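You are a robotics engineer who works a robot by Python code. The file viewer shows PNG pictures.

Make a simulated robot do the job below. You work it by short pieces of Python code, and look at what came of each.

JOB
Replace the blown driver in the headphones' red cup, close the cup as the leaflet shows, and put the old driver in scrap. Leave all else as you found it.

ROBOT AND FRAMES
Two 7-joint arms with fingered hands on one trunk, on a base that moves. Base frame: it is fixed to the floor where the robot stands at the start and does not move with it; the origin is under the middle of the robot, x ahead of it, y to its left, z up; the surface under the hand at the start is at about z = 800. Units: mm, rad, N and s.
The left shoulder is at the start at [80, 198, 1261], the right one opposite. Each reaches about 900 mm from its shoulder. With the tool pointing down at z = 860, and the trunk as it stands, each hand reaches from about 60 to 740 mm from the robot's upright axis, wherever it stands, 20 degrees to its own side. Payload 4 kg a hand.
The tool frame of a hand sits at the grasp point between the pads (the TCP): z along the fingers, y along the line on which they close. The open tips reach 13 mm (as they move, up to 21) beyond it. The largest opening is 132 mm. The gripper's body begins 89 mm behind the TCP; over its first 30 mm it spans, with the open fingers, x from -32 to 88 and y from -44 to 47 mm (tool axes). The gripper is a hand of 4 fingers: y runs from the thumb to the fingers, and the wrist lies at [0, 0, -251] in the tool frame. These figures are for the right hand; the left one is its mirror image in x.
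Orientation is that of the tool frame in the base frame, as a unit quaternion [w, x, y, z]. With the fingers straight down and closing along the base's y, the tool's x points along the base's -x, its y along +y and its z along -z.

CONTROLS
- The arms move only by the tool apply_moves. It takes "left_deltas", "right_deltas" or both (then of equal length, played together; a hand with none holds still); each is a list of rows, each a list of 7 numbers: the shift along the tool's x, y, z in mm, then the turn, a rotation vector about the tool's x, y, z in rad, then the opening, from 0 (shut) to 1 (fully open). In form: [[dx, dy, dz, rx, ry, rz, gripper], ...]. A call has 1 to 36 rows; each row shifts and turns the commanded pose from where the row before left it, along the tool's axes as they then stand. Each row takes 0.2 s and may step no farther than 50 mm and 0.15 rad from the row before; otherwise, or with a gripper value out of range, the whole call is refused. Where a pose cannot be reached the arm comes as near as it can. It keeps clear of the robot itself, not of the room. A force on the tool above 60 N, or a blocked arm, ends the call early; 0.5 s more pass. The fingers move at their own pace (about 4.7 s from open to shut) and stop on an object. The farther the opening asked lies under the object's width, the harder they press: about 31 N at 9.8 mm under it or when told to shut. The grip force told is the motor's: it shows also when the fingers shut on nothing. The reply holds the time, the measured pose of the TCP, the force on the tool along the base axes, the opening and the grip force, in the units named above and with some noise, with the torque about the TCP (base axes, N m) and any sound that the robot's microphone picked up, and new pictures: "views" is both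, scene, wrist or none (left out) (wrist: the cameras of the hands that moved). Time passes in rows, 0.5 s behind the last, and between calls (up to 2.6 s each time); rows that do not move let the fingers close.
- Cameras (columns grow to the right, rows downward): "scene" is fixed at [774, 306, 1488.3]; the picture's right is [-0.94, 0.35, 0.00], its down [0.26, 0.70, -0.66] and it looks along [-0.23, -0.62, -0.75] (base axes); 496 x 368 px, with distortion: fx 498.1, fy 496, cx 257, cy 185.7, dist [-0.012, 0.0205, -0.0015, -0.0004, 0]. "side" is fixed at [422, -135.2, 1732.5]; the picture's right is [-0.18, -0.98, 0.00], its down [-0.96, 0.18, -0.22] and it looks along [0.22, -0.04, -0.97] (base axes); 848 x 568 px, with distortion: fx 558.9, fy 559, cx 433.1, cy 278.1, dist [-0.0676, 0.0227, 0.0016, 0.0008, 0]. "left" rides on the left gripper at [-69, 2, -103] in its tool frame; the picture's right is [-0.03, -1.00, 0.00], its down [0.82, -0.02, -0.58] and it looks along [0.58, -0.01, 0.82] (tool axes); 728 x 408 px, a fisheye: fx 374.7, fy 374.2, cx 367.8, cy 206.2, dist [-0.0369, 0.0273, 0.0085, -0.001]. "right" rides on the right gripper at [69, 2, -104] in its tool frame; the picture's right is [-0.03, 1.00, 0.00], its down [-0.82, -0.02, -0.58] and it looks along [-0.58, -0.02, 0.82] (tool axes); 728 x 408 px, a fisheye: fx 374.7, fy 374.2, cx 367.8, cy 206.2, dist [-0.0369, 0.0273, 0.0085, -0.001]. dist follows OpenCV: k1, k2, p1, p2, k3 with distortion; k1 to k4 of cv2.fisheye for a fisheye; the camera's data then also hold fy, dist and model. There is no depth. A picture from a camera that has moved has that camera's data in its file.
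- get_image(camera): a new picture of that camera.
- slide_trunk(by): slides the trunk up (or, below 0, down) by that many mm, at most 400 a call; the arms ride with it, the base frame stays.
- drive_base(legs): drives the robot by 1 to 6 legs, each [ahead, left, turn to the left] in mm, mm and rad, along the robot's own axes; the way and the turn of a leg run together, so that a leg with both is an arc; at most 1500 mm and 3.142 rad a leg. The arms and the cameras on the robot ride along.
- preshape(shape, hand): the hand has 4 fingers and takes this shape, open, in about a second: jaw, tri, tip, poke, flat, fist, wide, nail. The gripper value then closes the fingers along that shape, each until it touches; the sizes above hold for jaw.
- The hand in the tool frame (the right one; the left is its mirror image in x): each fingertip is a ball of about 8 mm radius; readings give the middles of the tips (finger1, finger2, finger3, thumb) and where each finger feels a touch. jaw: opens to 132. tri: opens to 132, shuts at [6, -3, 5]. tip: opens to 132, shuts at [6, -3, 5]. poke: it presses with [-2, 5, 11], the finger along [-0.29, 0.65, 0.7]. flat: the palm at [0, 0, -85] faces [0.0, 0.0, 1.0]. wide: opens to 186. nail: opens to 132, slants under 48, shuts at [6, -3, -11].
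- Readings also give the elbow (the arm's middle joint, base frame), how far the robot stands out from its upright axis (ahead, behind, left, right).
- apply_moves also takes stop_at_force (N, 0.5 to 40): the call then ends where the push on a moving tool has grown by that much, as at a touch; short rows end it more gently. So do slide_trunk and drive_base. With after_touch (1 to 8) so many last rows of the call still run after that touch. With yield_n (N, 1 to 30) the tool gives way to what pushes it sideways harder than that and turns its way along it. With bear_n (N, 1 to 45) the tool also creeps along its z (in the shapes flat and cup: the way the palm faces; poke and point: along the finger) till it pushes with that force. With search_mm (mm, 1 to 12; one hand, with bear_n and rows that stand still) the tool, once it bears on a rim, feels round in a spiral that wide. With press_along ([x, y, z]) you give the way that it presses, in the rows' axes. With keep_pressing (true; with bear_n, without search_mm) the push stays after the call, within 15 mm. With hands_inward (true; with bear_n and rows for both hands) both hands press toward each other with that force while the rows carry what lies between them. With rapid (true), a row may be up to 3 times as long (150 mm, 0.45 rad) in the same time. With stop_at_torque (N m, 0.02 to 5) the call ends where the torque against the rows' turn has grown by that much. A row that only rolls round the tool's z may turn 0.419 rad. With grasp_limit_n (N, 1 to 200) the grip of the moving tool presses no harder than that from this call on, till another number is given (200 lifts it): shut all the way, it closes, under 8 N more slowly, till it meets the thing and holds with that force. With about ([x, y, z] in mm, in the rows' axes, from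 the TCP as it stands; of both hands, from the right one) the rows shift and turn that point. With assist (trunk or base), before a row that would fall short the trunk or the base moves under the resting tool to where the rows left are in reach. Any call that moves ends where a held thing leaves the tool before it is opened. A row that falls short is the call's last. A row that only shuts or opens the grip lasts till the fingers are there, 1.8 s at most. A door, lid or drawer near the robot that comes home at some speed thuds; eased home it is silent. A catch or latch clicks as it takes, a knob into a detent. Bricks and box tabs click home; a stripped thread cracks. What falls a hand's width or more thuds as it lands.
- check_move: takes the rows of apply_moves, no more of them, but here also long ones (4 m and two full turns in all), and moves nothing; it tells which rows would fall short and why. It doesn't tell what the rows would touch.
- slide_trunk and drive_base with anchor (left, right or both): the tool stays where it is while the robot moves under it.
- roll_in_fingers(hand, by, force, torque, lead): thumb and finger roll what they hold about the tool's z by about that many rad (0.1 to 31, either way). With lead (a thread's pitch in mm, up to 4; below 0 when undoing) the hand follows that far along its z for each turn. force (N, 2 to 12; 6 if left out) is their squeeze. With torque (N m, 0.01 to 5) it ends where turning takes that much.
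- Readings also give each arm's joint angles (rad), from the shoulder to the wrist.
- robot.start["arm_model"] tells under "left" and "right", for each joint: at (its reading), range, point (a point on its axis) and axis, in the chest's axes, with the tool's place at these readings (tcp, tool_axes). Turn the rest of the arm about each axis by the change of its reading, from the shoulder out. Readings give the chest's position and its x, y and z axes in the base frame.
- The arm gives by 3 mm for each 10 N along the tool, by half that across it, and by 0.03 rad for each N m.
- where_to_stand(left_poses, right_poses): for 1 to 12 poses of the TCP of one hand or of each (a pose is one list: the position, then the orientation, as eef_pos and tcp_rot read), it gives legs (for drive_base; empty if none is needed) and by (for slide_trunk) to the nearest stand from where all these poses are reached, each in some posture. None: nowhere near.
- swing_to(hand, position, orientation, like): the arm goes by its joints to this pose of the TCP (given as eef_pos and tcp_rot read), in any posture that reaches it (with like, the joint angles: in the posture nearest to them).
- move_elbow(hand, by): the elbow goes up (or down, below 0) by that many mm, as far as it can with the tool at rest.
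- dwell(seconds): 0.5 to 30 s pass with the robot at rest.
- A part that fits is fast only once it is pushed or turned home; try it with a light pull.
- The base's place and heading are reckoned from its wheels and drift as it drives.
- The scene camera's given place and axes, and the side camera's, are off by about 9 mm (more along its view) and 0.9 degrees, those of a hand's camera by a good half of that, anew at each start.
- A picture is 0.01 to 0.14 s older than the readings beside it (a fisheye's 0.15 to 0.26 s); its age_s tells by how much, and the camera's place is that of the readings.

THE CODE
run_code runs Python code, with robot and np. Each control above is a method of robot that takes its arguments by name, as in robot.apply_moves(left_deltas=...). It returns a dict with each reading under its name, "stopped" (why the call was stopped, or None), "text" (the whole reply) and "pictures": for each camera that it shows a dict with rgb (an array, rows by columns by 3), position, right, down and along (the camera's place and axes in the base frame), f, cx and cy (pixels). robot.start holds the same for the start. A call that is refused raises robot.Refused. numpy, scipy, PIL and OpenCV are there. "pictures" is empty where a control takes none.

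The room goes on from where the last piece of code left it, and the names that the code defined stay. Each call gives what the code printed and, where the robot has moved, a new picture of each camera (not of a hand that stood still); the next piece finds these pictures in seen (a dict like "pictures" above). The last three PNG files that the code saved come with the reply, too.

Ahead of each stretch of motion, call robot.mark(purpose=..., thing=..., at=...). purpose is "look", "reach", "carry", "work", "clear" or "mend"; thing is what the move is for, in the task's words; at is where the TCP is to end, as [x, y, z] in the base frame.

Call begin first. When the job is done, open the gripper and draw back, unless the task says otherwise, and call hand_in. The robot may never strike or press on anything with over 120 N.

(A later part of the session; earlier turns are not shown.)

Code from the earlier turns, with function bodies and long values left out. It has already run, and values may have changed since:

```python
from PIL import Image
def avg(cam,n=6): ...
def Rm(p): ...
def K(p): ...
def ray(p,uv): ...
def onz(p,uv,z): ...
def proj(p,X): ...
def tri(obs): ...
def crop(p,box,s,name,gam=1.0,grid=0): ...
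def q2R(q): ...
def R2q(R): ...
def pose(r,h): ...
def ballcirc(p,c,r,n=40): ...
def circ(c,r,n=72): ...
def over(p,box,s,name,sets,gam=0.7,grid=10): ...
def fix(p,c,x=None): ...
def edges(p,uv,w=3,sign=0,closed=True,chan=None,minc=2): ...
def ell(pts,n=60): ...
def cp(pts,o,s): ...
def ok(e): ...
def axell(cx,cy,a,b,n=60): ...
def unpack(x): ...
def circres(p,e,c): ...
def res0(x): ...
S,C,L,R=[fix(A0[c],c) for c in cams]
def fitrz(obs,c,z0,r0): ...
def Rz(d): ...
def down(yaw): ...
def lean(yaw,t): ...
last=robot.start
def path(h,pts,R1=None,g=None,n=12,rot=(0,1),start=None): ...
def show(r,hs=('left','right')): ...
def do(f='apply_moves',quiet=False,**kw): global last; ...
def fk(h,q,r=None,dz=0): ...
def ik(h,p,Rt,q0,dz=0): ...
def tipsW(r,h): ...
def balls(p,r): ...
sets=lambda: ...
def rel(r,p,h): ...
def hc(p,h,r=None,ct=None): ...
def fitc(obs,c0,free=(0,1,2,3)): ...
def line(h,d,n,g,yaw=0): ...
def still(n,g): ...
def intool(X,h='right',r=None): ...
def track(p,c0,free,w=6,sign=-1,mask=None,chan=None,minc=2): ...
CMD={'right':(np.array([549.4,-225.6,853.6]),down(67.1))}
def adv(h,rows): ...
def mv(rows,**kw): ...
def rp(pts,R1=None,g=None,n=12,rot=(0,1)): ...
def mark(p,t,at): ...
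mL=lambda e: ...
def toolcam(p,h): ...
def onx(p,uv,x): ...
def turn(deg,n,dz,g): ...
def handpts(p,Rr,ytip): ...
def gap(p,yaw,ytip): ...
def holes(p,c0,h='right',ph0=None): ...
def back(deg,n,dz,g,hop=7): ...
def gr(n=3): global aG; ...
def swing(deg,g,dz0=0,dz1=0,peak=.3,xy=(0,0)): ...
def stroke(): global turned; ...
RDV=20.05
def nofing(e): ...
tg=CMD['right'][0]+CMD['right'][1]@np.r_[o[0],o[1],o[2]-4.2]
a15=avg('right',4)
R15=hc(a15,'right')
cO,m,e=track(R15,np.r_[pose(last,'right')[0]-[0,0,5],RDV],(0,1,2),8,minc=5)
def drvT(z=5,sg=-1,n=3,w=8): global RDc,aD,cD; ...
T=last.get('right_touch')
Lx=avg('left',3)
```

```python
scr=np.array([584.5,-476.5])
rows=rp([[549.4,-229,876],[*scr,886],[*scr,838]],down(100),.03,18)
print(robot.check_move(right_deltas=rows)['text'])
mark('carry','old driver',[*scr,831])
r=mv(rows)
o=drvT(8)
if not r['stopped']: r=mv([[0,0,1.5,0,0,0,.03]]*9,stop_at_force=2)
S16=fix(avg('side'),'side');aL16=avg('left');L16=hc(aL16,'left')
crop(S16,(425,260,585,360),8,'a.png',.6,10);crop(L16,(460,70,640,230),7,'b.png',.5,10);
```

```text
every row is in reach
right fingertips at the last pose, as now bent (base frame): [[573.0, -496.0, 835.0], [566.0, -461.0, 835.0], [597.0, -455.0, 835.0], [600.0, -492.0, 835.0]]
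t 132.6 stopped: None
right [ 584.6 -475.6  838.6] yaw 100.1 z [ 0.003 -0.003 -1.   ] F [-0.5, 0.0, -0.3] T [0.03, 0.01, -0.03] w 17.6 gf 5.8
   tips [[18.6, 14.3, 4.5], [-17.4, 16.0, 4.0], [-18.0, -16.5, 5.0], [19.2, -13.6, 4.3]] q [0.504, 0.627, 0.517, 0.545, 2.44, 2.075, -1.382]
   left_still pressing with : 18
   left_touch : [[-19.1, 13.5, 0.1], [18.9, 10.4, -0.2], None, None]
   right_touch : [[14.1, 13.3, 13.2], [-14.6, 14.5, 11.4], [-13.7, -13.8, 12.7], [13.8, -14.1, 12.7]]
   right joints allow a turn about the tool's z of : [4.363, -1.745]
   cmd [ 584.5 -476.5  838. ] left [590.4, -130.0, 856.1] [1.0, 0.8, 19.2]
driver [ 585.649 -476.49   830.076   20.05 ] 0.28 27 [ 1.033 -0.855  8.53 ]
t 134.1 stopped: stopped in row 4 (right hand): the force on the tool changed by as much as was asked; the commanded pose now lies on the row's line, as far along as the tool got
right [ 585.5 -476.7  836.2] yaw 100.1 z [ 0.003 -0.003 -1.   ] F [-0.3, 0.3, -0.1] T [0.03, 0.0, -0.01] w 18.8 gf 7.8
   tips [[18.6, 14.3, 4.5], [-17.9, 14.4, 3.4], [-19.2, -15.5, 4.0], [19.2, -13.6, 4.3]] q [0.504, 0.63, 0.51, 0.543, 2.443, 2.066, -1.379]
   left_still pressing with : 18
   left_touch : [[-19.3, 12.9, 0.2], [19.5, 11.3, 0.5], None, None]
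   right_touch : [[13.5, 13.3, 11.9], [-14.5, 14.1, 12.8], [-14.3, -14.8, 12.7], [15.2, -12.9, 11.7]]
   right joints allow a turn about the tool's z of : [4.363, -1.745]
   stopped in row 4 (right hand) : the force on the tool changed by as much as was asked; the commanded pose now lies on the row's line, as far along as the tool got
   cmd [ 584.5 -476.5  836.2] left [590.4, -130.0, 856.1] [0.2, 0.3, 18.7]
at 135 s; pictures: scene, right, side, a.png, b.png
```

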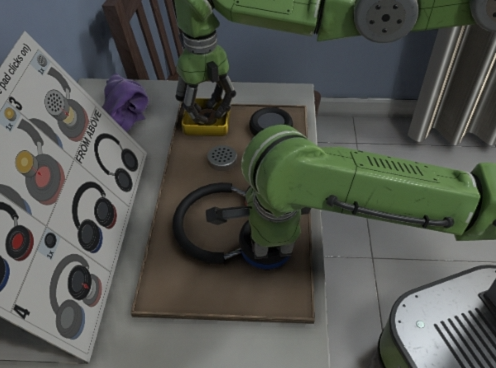

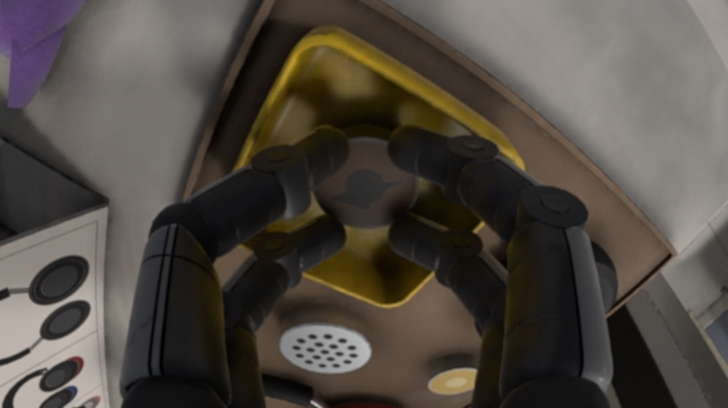

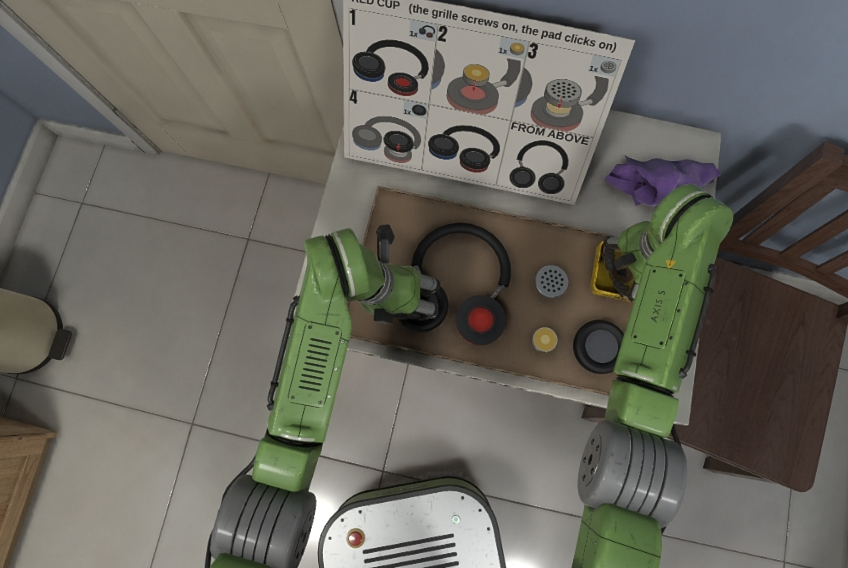

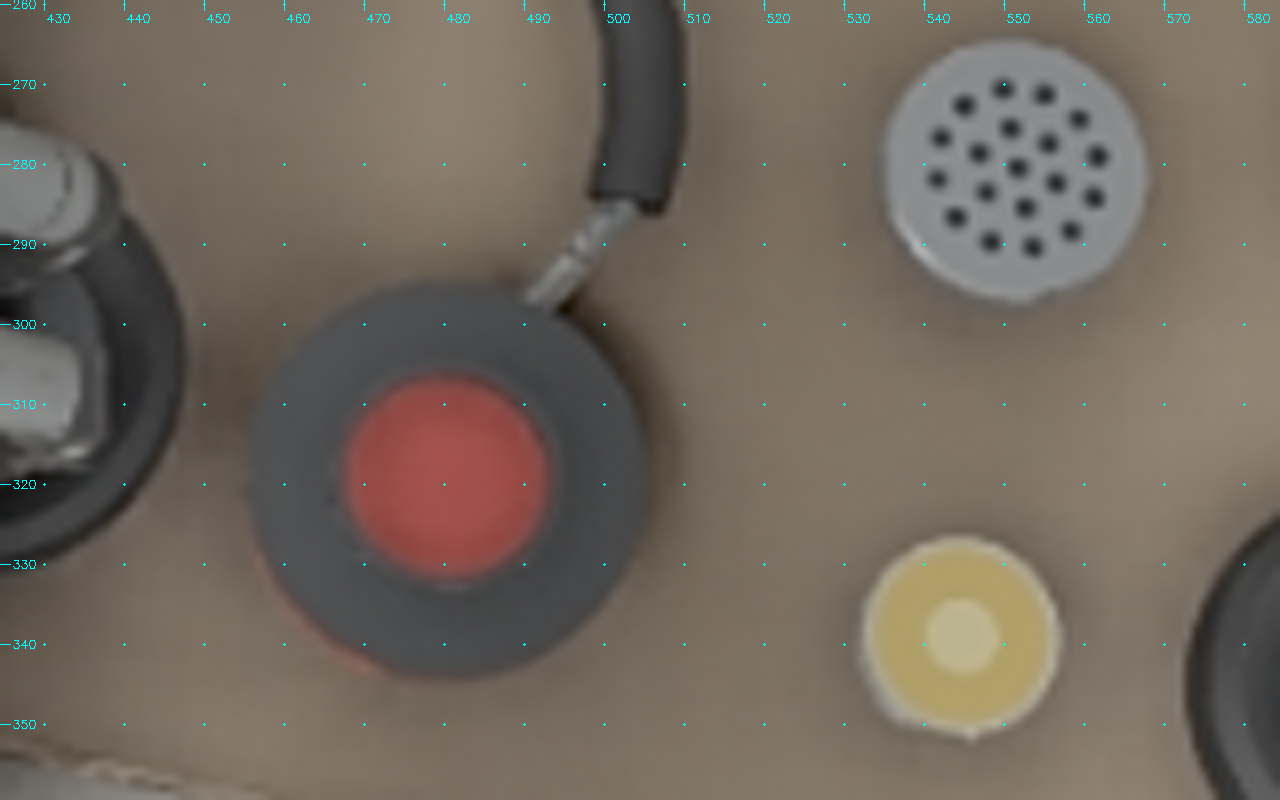

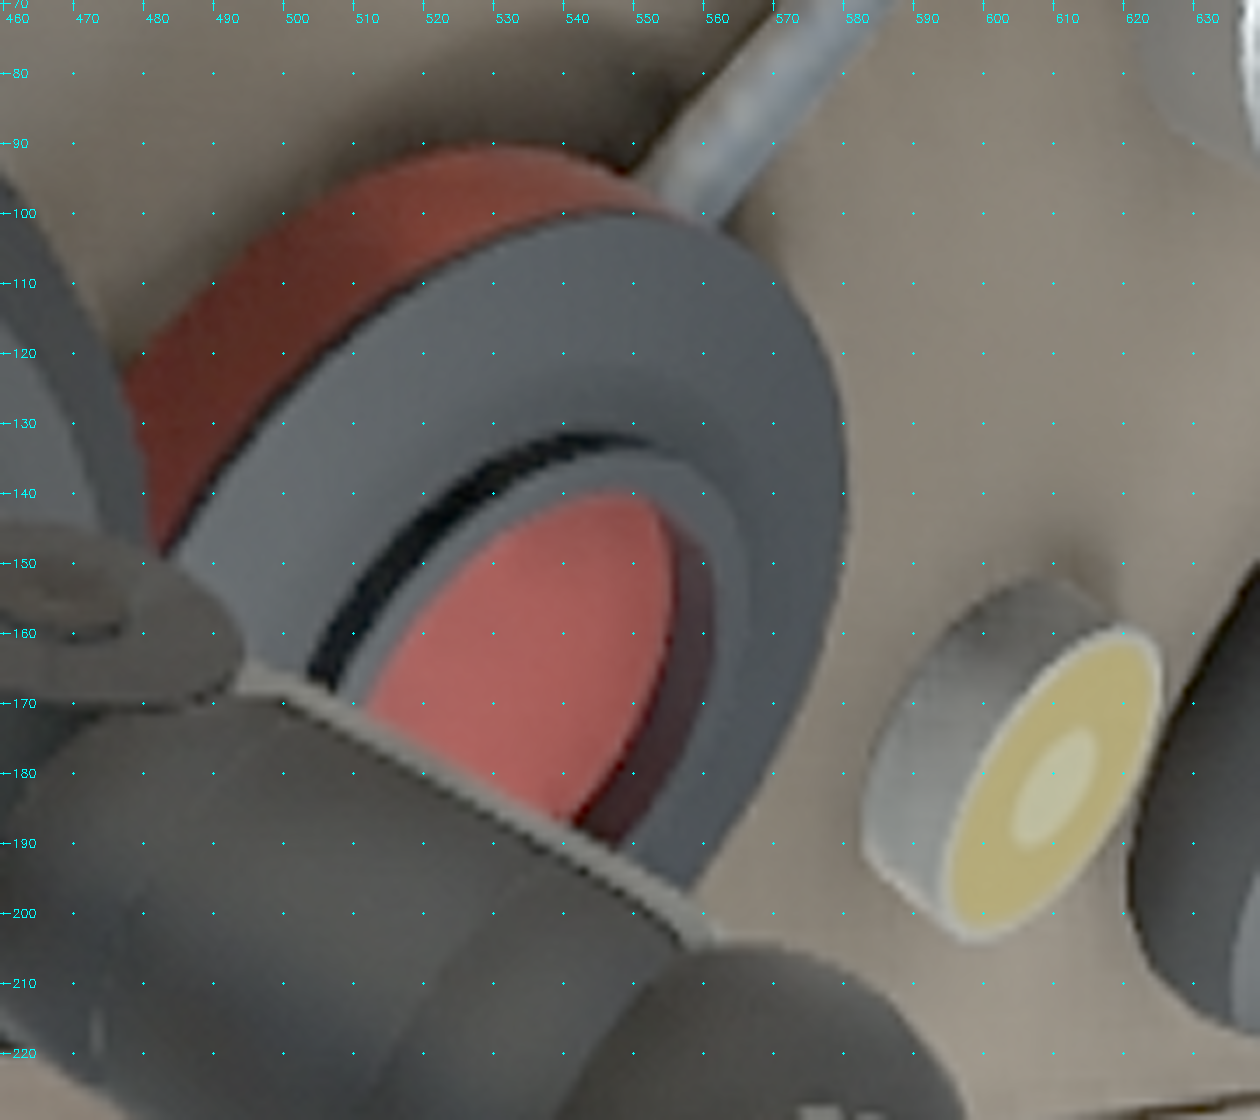

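```python
mark('clear','old driver',[*scr,836])
r=mv(still(4,.29))
new=np.array([497.3,-323.8])
mark('reach','new driver',[*new,842])
rows=rp([[*scr,860],[*scr,878],[*new,880],[*new,841]],down(100),lambda t:.29 if t<.3 else .32,14)
r=mv(rows)
o=drvT(19.5,w=10)
over(RDc,(230,40,510,290),4.5,'a.png',[circ(cD[:3],cD[3]),circ([*cD[:2],cD[2]-14],RDV),balls(RDc,last)],.7,20)
```

```text
t 136.6 stopped: None
right [ 585.4 -476.4  837.8] yaw 100.1 z [ 0.002 -0.001 -1.   ] F [0.5, -0.2, 3.5] T [0.0, 0.09, -0.04] w 37.6 gf 0.1
   tips [[17.8, 26.8, 5.4], [-18.2, 25.2, 5.3], [-18.0, -26.0, 5.3], [18.0, -26.5, 5.2]] q [0.504, 0.632, 0.51, 0.541, 2.442, 2.07, -1.379]
   left_mean force : [0.27, 0.1, 18.72]
   left_still pressing with : 18
   left_touch : [[-18.9, 12.6, 0.7], [19.1, 11.1, -0.2], None, None]
   right_mean force : [0.5, -0.08, 1.52]
   right_touch : [None, [-20.8, 38.4, 0.7], None, [22.1, -34.5, 1.2]]
   right joints allow a turn about the tool's z of : [4.363, -1.745]
   cmd [ 584.5 -476.5  836.2] left [590.3, -129.9, 856.1] [1.2, -0.5, 18.6]
t 139.9 stopped: None
right [ 499.3 -324.4  853.4] yaw 100.1 z [ 0.005 -0.004 -1.   ] F [1.9, -1.7, 20.9] T [0.13, 0.31, 0.01] w 41.8 gf 0.1
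   tips [[18.3, 30.2, 5.8], [-17.1, 24.9, 4.0], [-18.7, -28.6, 5.0], [18.3, -28.3, 5.4]] q [0.293, -0.12, 1.096, 0.942, 2.18, 2.47, -1.431]
   left_still pressing with : 18
   left_touch : [[-18.8, 10.2, -0.2], [18.7, 12.9, -0.7], None, None]
   right_touch : [None, [-21.2, 34.8, 5.1], None, [21.9, -37.6, 0.6]]
   right joints allow a turn about the tool's z of : [4.712, -1.745]
   cmd [ 497.3 -323.8  841. ] left [590.1, -129.5, 856.0] [1.3, -0.5, 17.5]
driver [ 498.209 -323.958  838.331   20.05 ] 0.13 43 [-0.697  1.055 15.062]
at 140 s; pictures: scene, right, side, a.png
```

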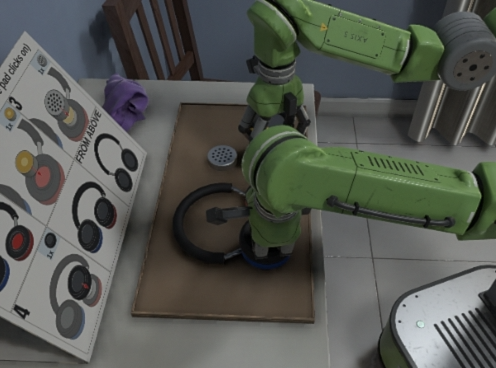

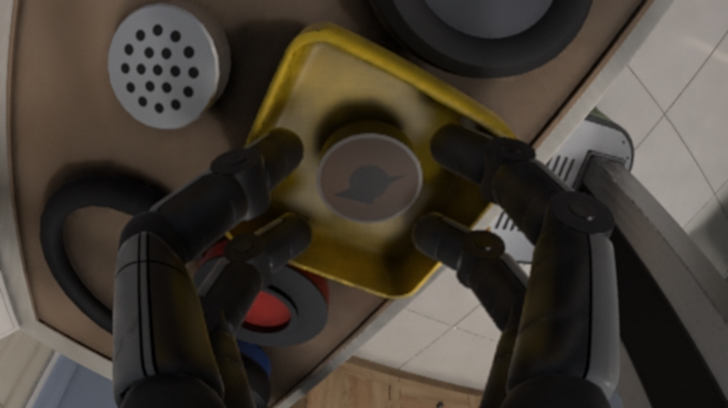

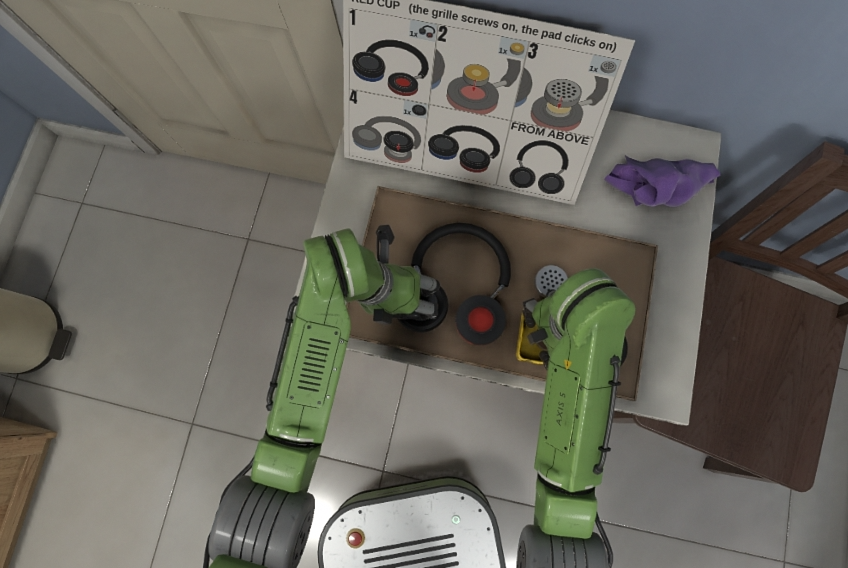

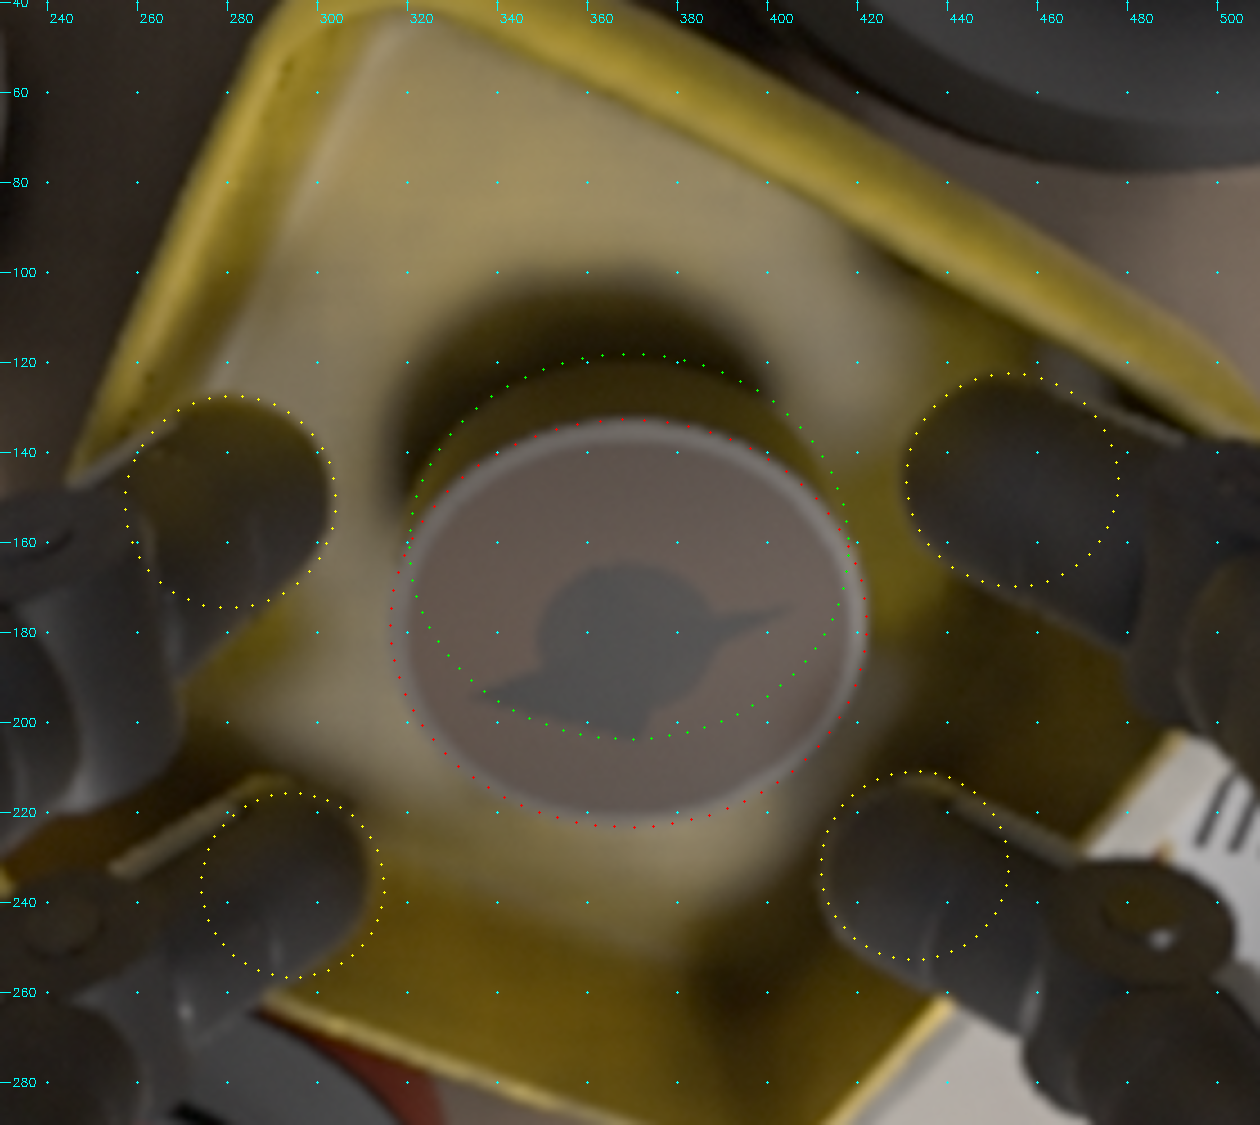

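```python
mark('mend','scrap box: take it back to its place',[497.3,-323.8,863])
r=mv([[0,0,-d,0,0,0,.32] for d in (2,3,4,4,4,3,2)]+still(1,.32))
o=drvT(15)
crop(aD,(150,0,600,340),3,'a.png',.7,20)
Lx=avg('left',3);crop(Lx,(500,20,728,260),5,'b.png',.5,20);
```

```text
t 141.8 stopped: None
right [ 498.4 -323.1  863.7] yaw 100.1 z [ 0. -0. -1.] F [-1.1, 1.4, -1.1] T [0.01, -0.04, -0.01] w 41.0 gf 0.0
   tips [[18.3, 30.2, 5.8], [-17.7, 29.2, 6.0], [-18.7, -28.6, 5.0], [19.4, -27.3, 5.0]] q [0.291, -0.143, 1.152, 0.929, 2.142, 2.519, -1.466]
   left_still pressing with : 18
   left_touch : [[-18.9, 11.6, -0.3], [19.1, 12.0, -0.8], None, None]
   right_touch : [None, [-22.4, 35.9, 9.8], None, [23.7, -34.1, 5.7]]
   right joints allow a turn about the tool's z of : [4.712, -1.745]
   cmd [ 497.3 -323.8  863. ] left [590.2, -129.8, 856.0] [-0.2, 0.4, 19.9]
driver [ 495.434 -323.054  845.379   20.05 ] 0.3 49 [-0.564  2.912 18.321]
at 143 s; pictures: scene, right, side, a.png, b.png
```

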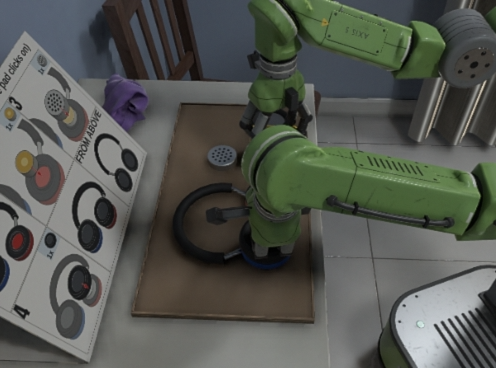

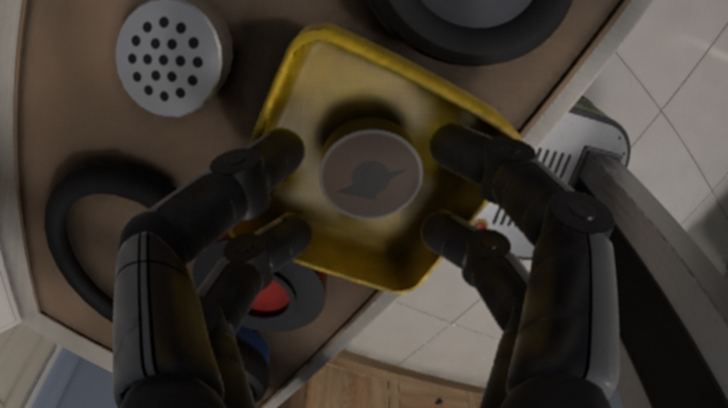

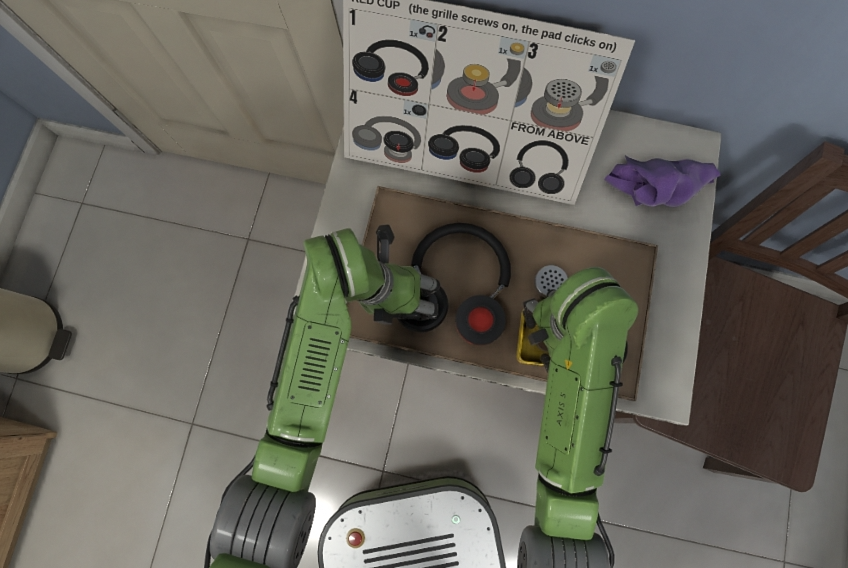

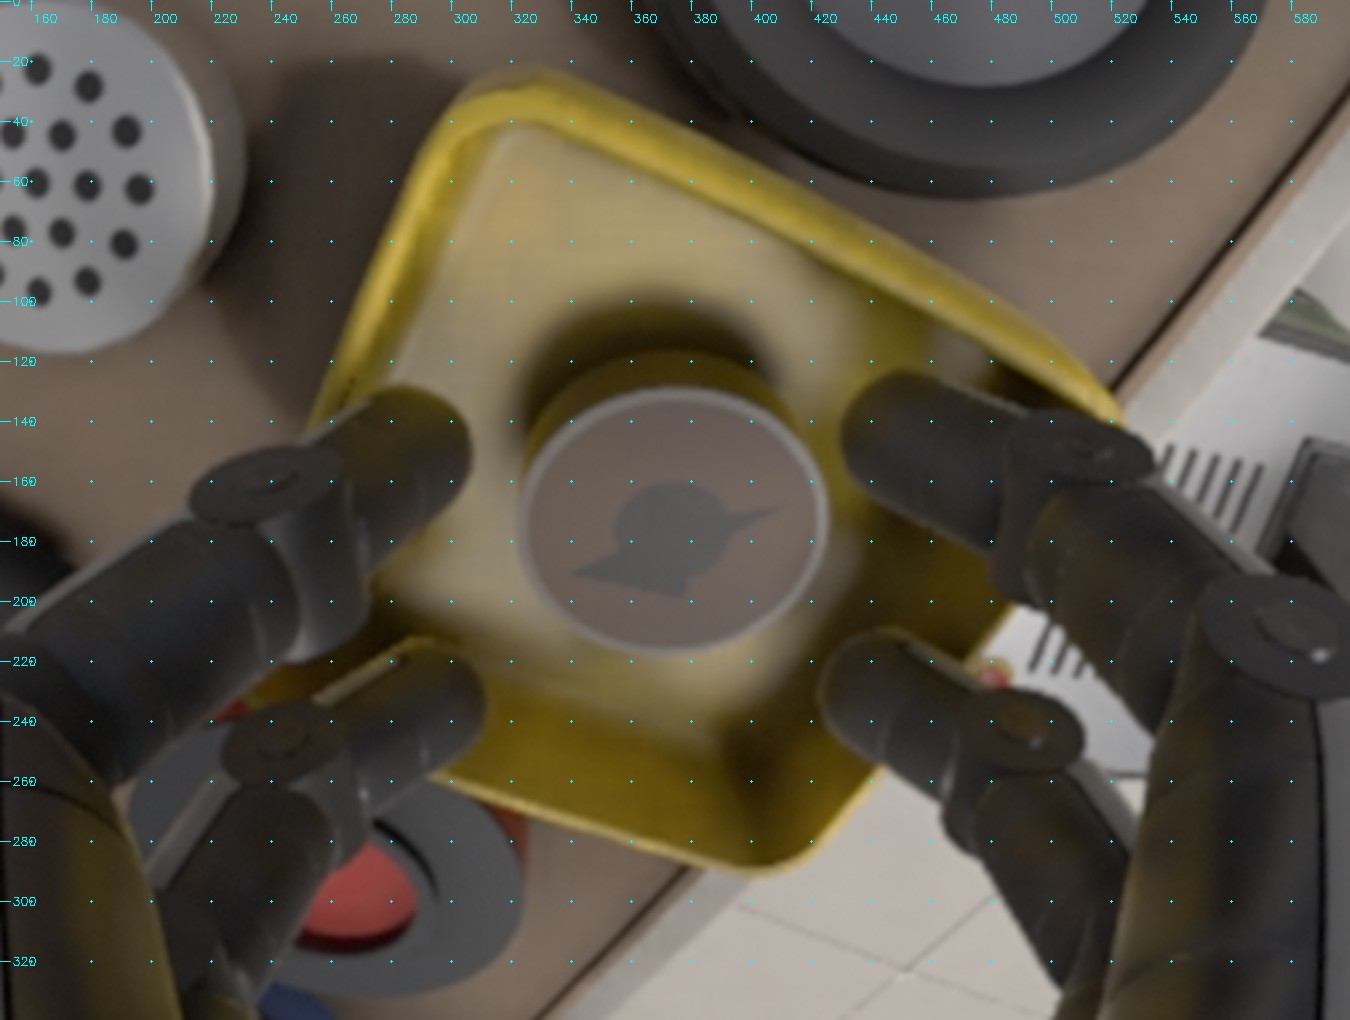

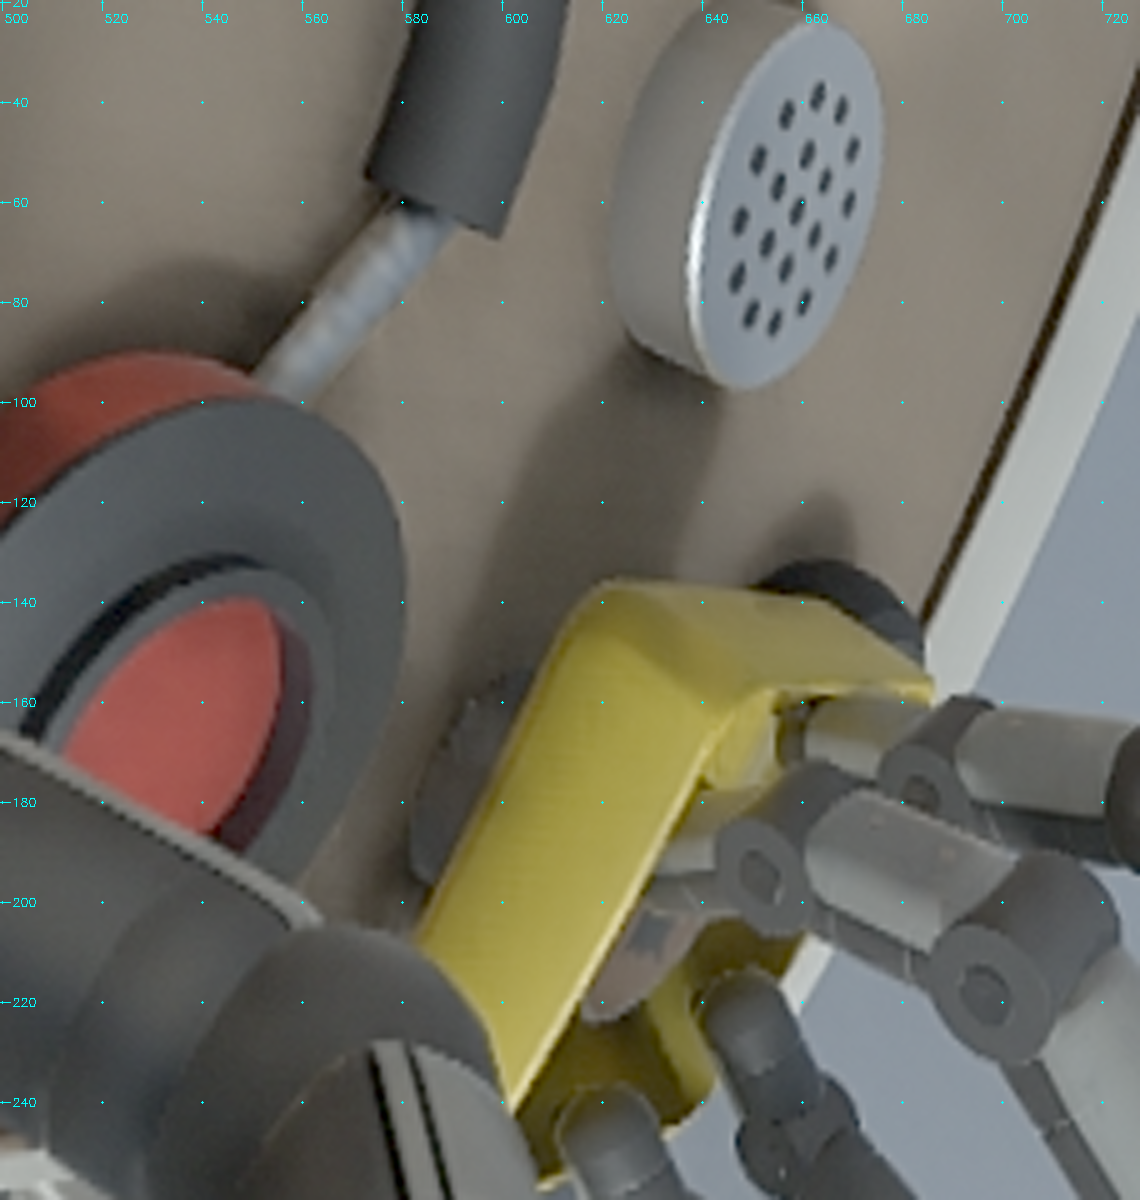

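```python
r=do('dwell',seconds=2,quiet=True);show(r,['right']);o=drvT(18)
```

```text
t 146.7 stopped: None
right [ 498.4 -323.1  863.4] yaw 100.1 z [ 0. -0. -1.] F [-0.6, 0.3, -1.0] T [0.0, 0.01, 0.0] w 42.2 gf 0.1
   tips [[18.3, 30.2, 5.8], [-17.7, 28.5, 5.2], [-18.7, -28.6, 5.0], [18.6, -27.6, 5.5]] q [0.291, -0.141, 1.15, 0.929, 2.143, 2.517, -1.466]
   left_mean force : [0.25, 0.62, 18.85]
   left_still pressing with : 18
   left_touch : [[-19.4, 11.3, 0.3], [19.0, 10.9, 0.5], None, None]
   right_mean force : [0.26, 0.11, -0.79]
   right_touch : [None, [-23.3, 34.8, 9.0], None, [21.9, -35.9, 6.8]]
driver [ 496.494 -323.115  845.791   20.05 ] 0.4 50 [-0.318  1.88  17.609]
at 147 s; pictures: scene, side
```

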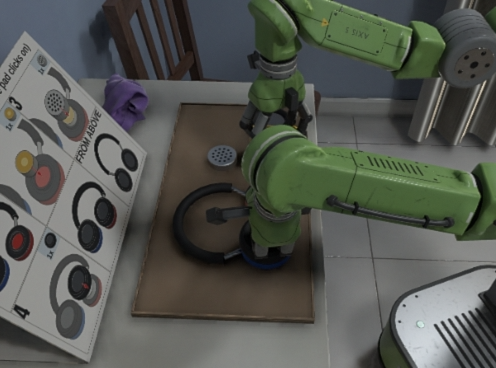

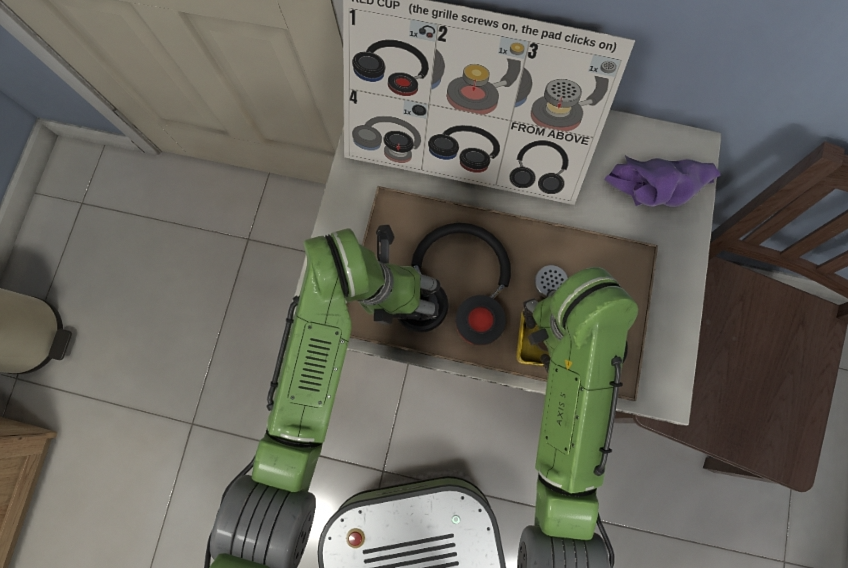

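```python
s2=scr+[1,1]
mark('mend','scrap box: take it back to its place',[*s2,841])
r=mv(rp([[497.3,-323.8,880],[*s2,882],[*s2,850]],None,.32,18))
T=last.get('right_touch')
if not r['stopped'] and T and sum(t is not None for t in T)>=2:
    r=mv([[0,0,1.5,0,0,0,.32]]*10,stop_at_force=3)
o=drvT(16)
crop(aD,(150,0,600,340),3,'a.png',.7,20);
```

```text
t 150.8 stopped: None
right [ 586.7 -473.9  851. ] yaw 100.1 z [ 0. -0. -1.] F [-0.1, 0.0, -1.5] T [-0.01, -0.03, 0.06] w 41.2 gf 0.1
   tips [[18.3, 30.2, 5.8], [-18.1, 30.0, 6.6], [-18.7, -28.6, 5.0], [18.1, -26.9, 4.6]] q [0.501, 0.634, 0.536, 0.545, 2.414, 2.119, -1.403]
   left_still pressing with : 18
   left_touch : [[-18.9, 11.8, 0.6], [18.6, 12.5, -0.5], None, None]
   right_touch : [None, [-23.2, 36.8, 8.3], None, [21.9, -35.4, 5.5]]
   right joints allow a turn about the tool's z of : [4.363, -1.745]
   cmd [ 585.5 -475.5  850. ] left [590.2, -129.8, 855.9] [-0.7, 0.7, 18.7]
t 152.8 stopped: stopped in row 8 (right hand): the force on the tool changed by as much as was asked; the commanded pose now lies on the row's line, as far along as the tool got
right [ 584.6 -474.6  843.2] yaw 100.1 z [-0.003 -0.    -1.   ] F [-0.3, -0.6, 0.6] T [-0.01, 0.09, 0.05] w 42.0 gf 0.0
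   tips [[18.3, 30.2, 5.8], [-17.1, 28.6, 4.8], [-18.7, -28.6, 5.0], [18.8, -27.4, 5.3]] q [0.499, 0.641, 0.511, 0.543, 2.426, 2.094, -1.391]
   left_still pressing with : 18
   left_touch : [[-19.2, 12.0, -0.2], [19.0, 12.1, -0.4], None, None]
   right_touch : [None, [-21.8, 35.8, 9.0], None, [23.5, -35.1, 5.5]]
   right joints allow a turn about the tool's z of : [4.363, -1.745]
   stopped in row 8 (right hand) : the force on the tool changed by as much as was asked; the commanded pose now lies on the row's line, as far along as the tool got
   cmd [ 585.5 -475.5  843.2] left [590.2, -129.8, 855.9] [0.6, 1.5, 19.3]
driver [ 582.282 -474.519  825.022   20.05 ] 0.23 49 [-0.484  2.216 18.185]
at 153 s; pictures: scene, right, side, a.png
```

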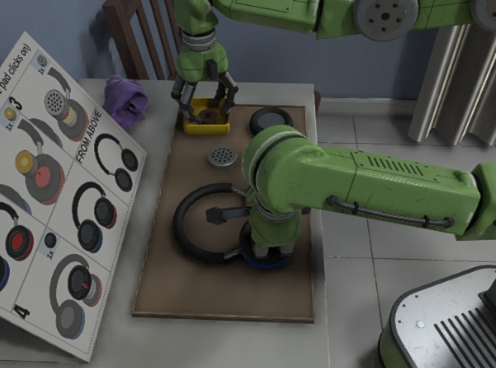

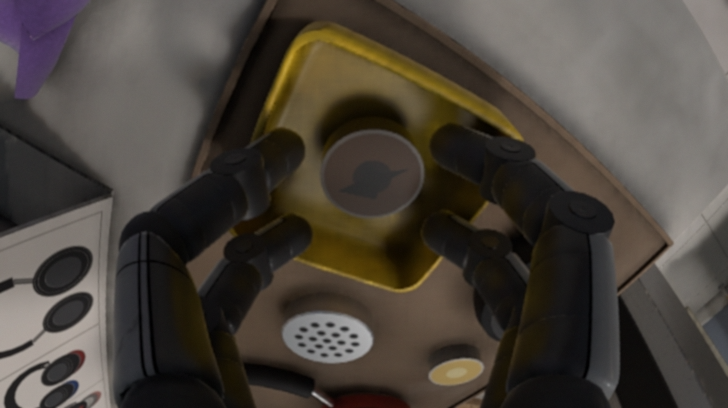

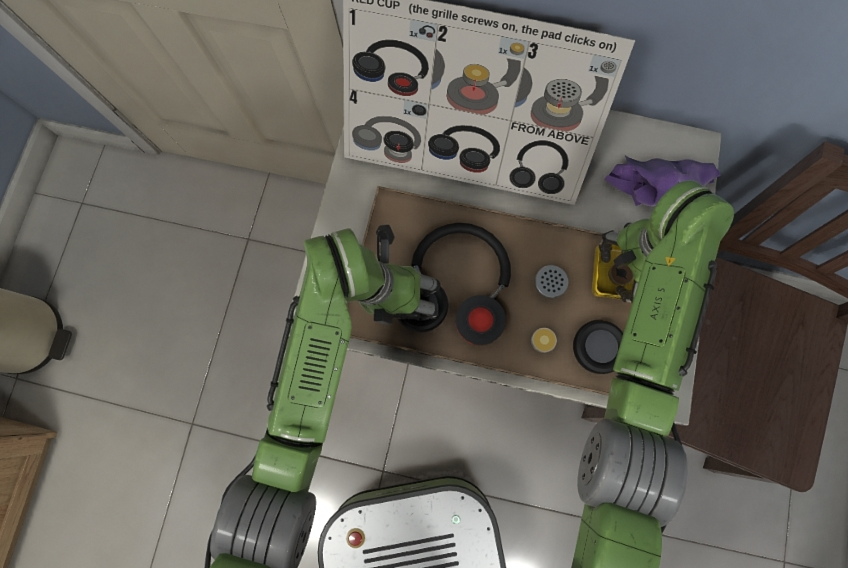

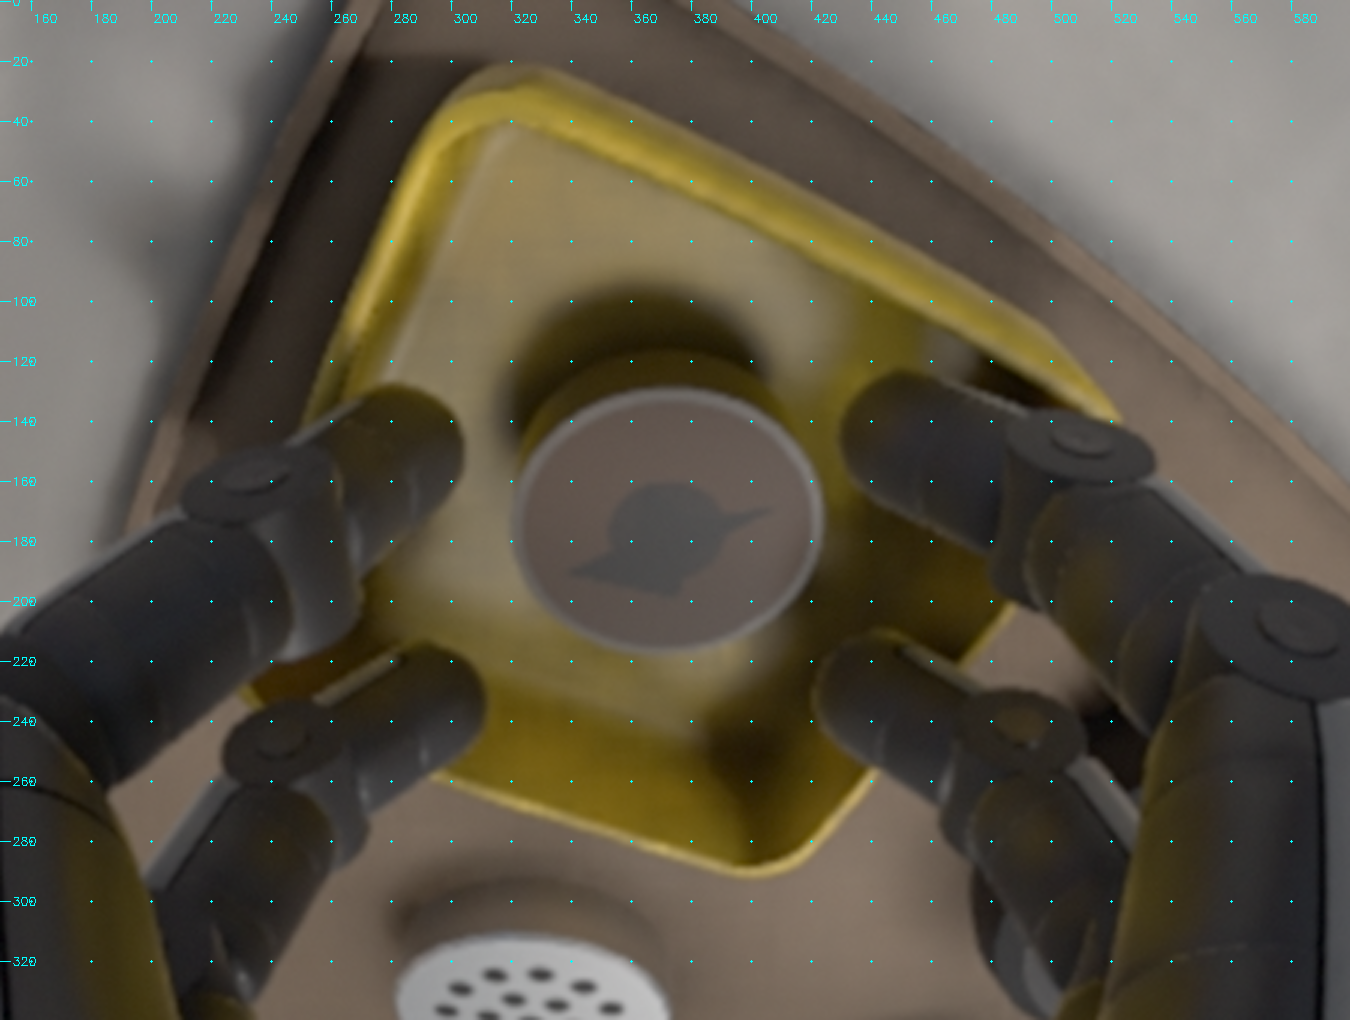

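```python
def free(): 
    T=last.get('right_touch');return not T or all(t is None for t in T)
mark('clear','scrap box',[*s2,860])
r=mv(still(4,.19))
if free():
    mark('reach','new driver',[*new,842])
    r=mv(rp([[*s2,862],[*s2,876],[*new,878],[*new,843]],down(100),lambda t:.19 if t<.4 else .31,14))
    o=drvT(21.5,w=10)
    over(RDc,(230,40,510,290),4.5,'a.png',[circ(cD[:3],cD[3]),circ([*cD[:2],cD[2]-14],RDV),balls(RDc,last)],.7,20)
    S17=fix(avg('side'),'side')
    Image.fromarray(np.hstack([crop(S,(570,225,670,320),7,None,.8,10),crop(S17,(570,225,670,320),7,None,.8,10)])).save('b.png')
```

```text
t 154.5 stopped: None
right [ 588.1 -475.4  842.4] yaw 100.1 z [ 0. -0. -1.] F [-0.3, -0.3, 0.5] T [-0.04, 0.0, -0.03] w 25.2 gf 0.0
   tips [[17.5, 21.5, 5.8], [-17.8, 20.3, 4.9], [-18.1, -21.1, 5.0], [18.1, -20.9, 4.1]] q [0.501, 0.639, 0.511, 0.545, 2.429, 2.091, -1.389]
   left_mean force : [-0.02, 0.87, 18.96]
   left_still pressing with : 18
   left_touch : [[-18.2, 12.1, 0.5], [19.4, 10.6, -0.5], None, None]
   right_mean force : [0.0, -0.21, 0.32]
   right joints allow a turn about the tool's z of : [4.363, -1.745]
   cmd [ 585.5 -475.5  843.2] left [590.2, -129.8, 855.9] [0.8, 0.1, 18.9]
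t 157.6 stopped: None
right [ 497.3 -323.4  842.9] yaw 100.1 z [ 0. -0. -1.] F [-0.2, -0.3, 0.1] T [0.05, 0.02, 0.0] w 41.4 gf 0.0
   tips [[17.8, 28.5, 5.7], [-18.2, 28.1, 4.2], [-17.7, -27.3, 5.3], [18.1, -29.6, 5.1]] q [0.291, -0.127, 1.07, 0.967, 2.187, 2.459, -1.422]
   left_still pressing with : 18
   left_touch : [[-18.8, 12.7, -0.3], [18.8, 10.8, -0.5], None, None]
   right joints allow a turn about the tool's z of : [4.712, -1.745]
   cmd [ 497.3 -323.8  843. ] left [590.2, -129.8, 855.9] [-0.3, -0.7, 18.3]
driver [ 497.664 -322.346  819.71    20.05 ] 0.11 72 [-0.973 -0.544 23.19 ]
at 158 s; pictures: scene, right, side, a.png, b.png
```

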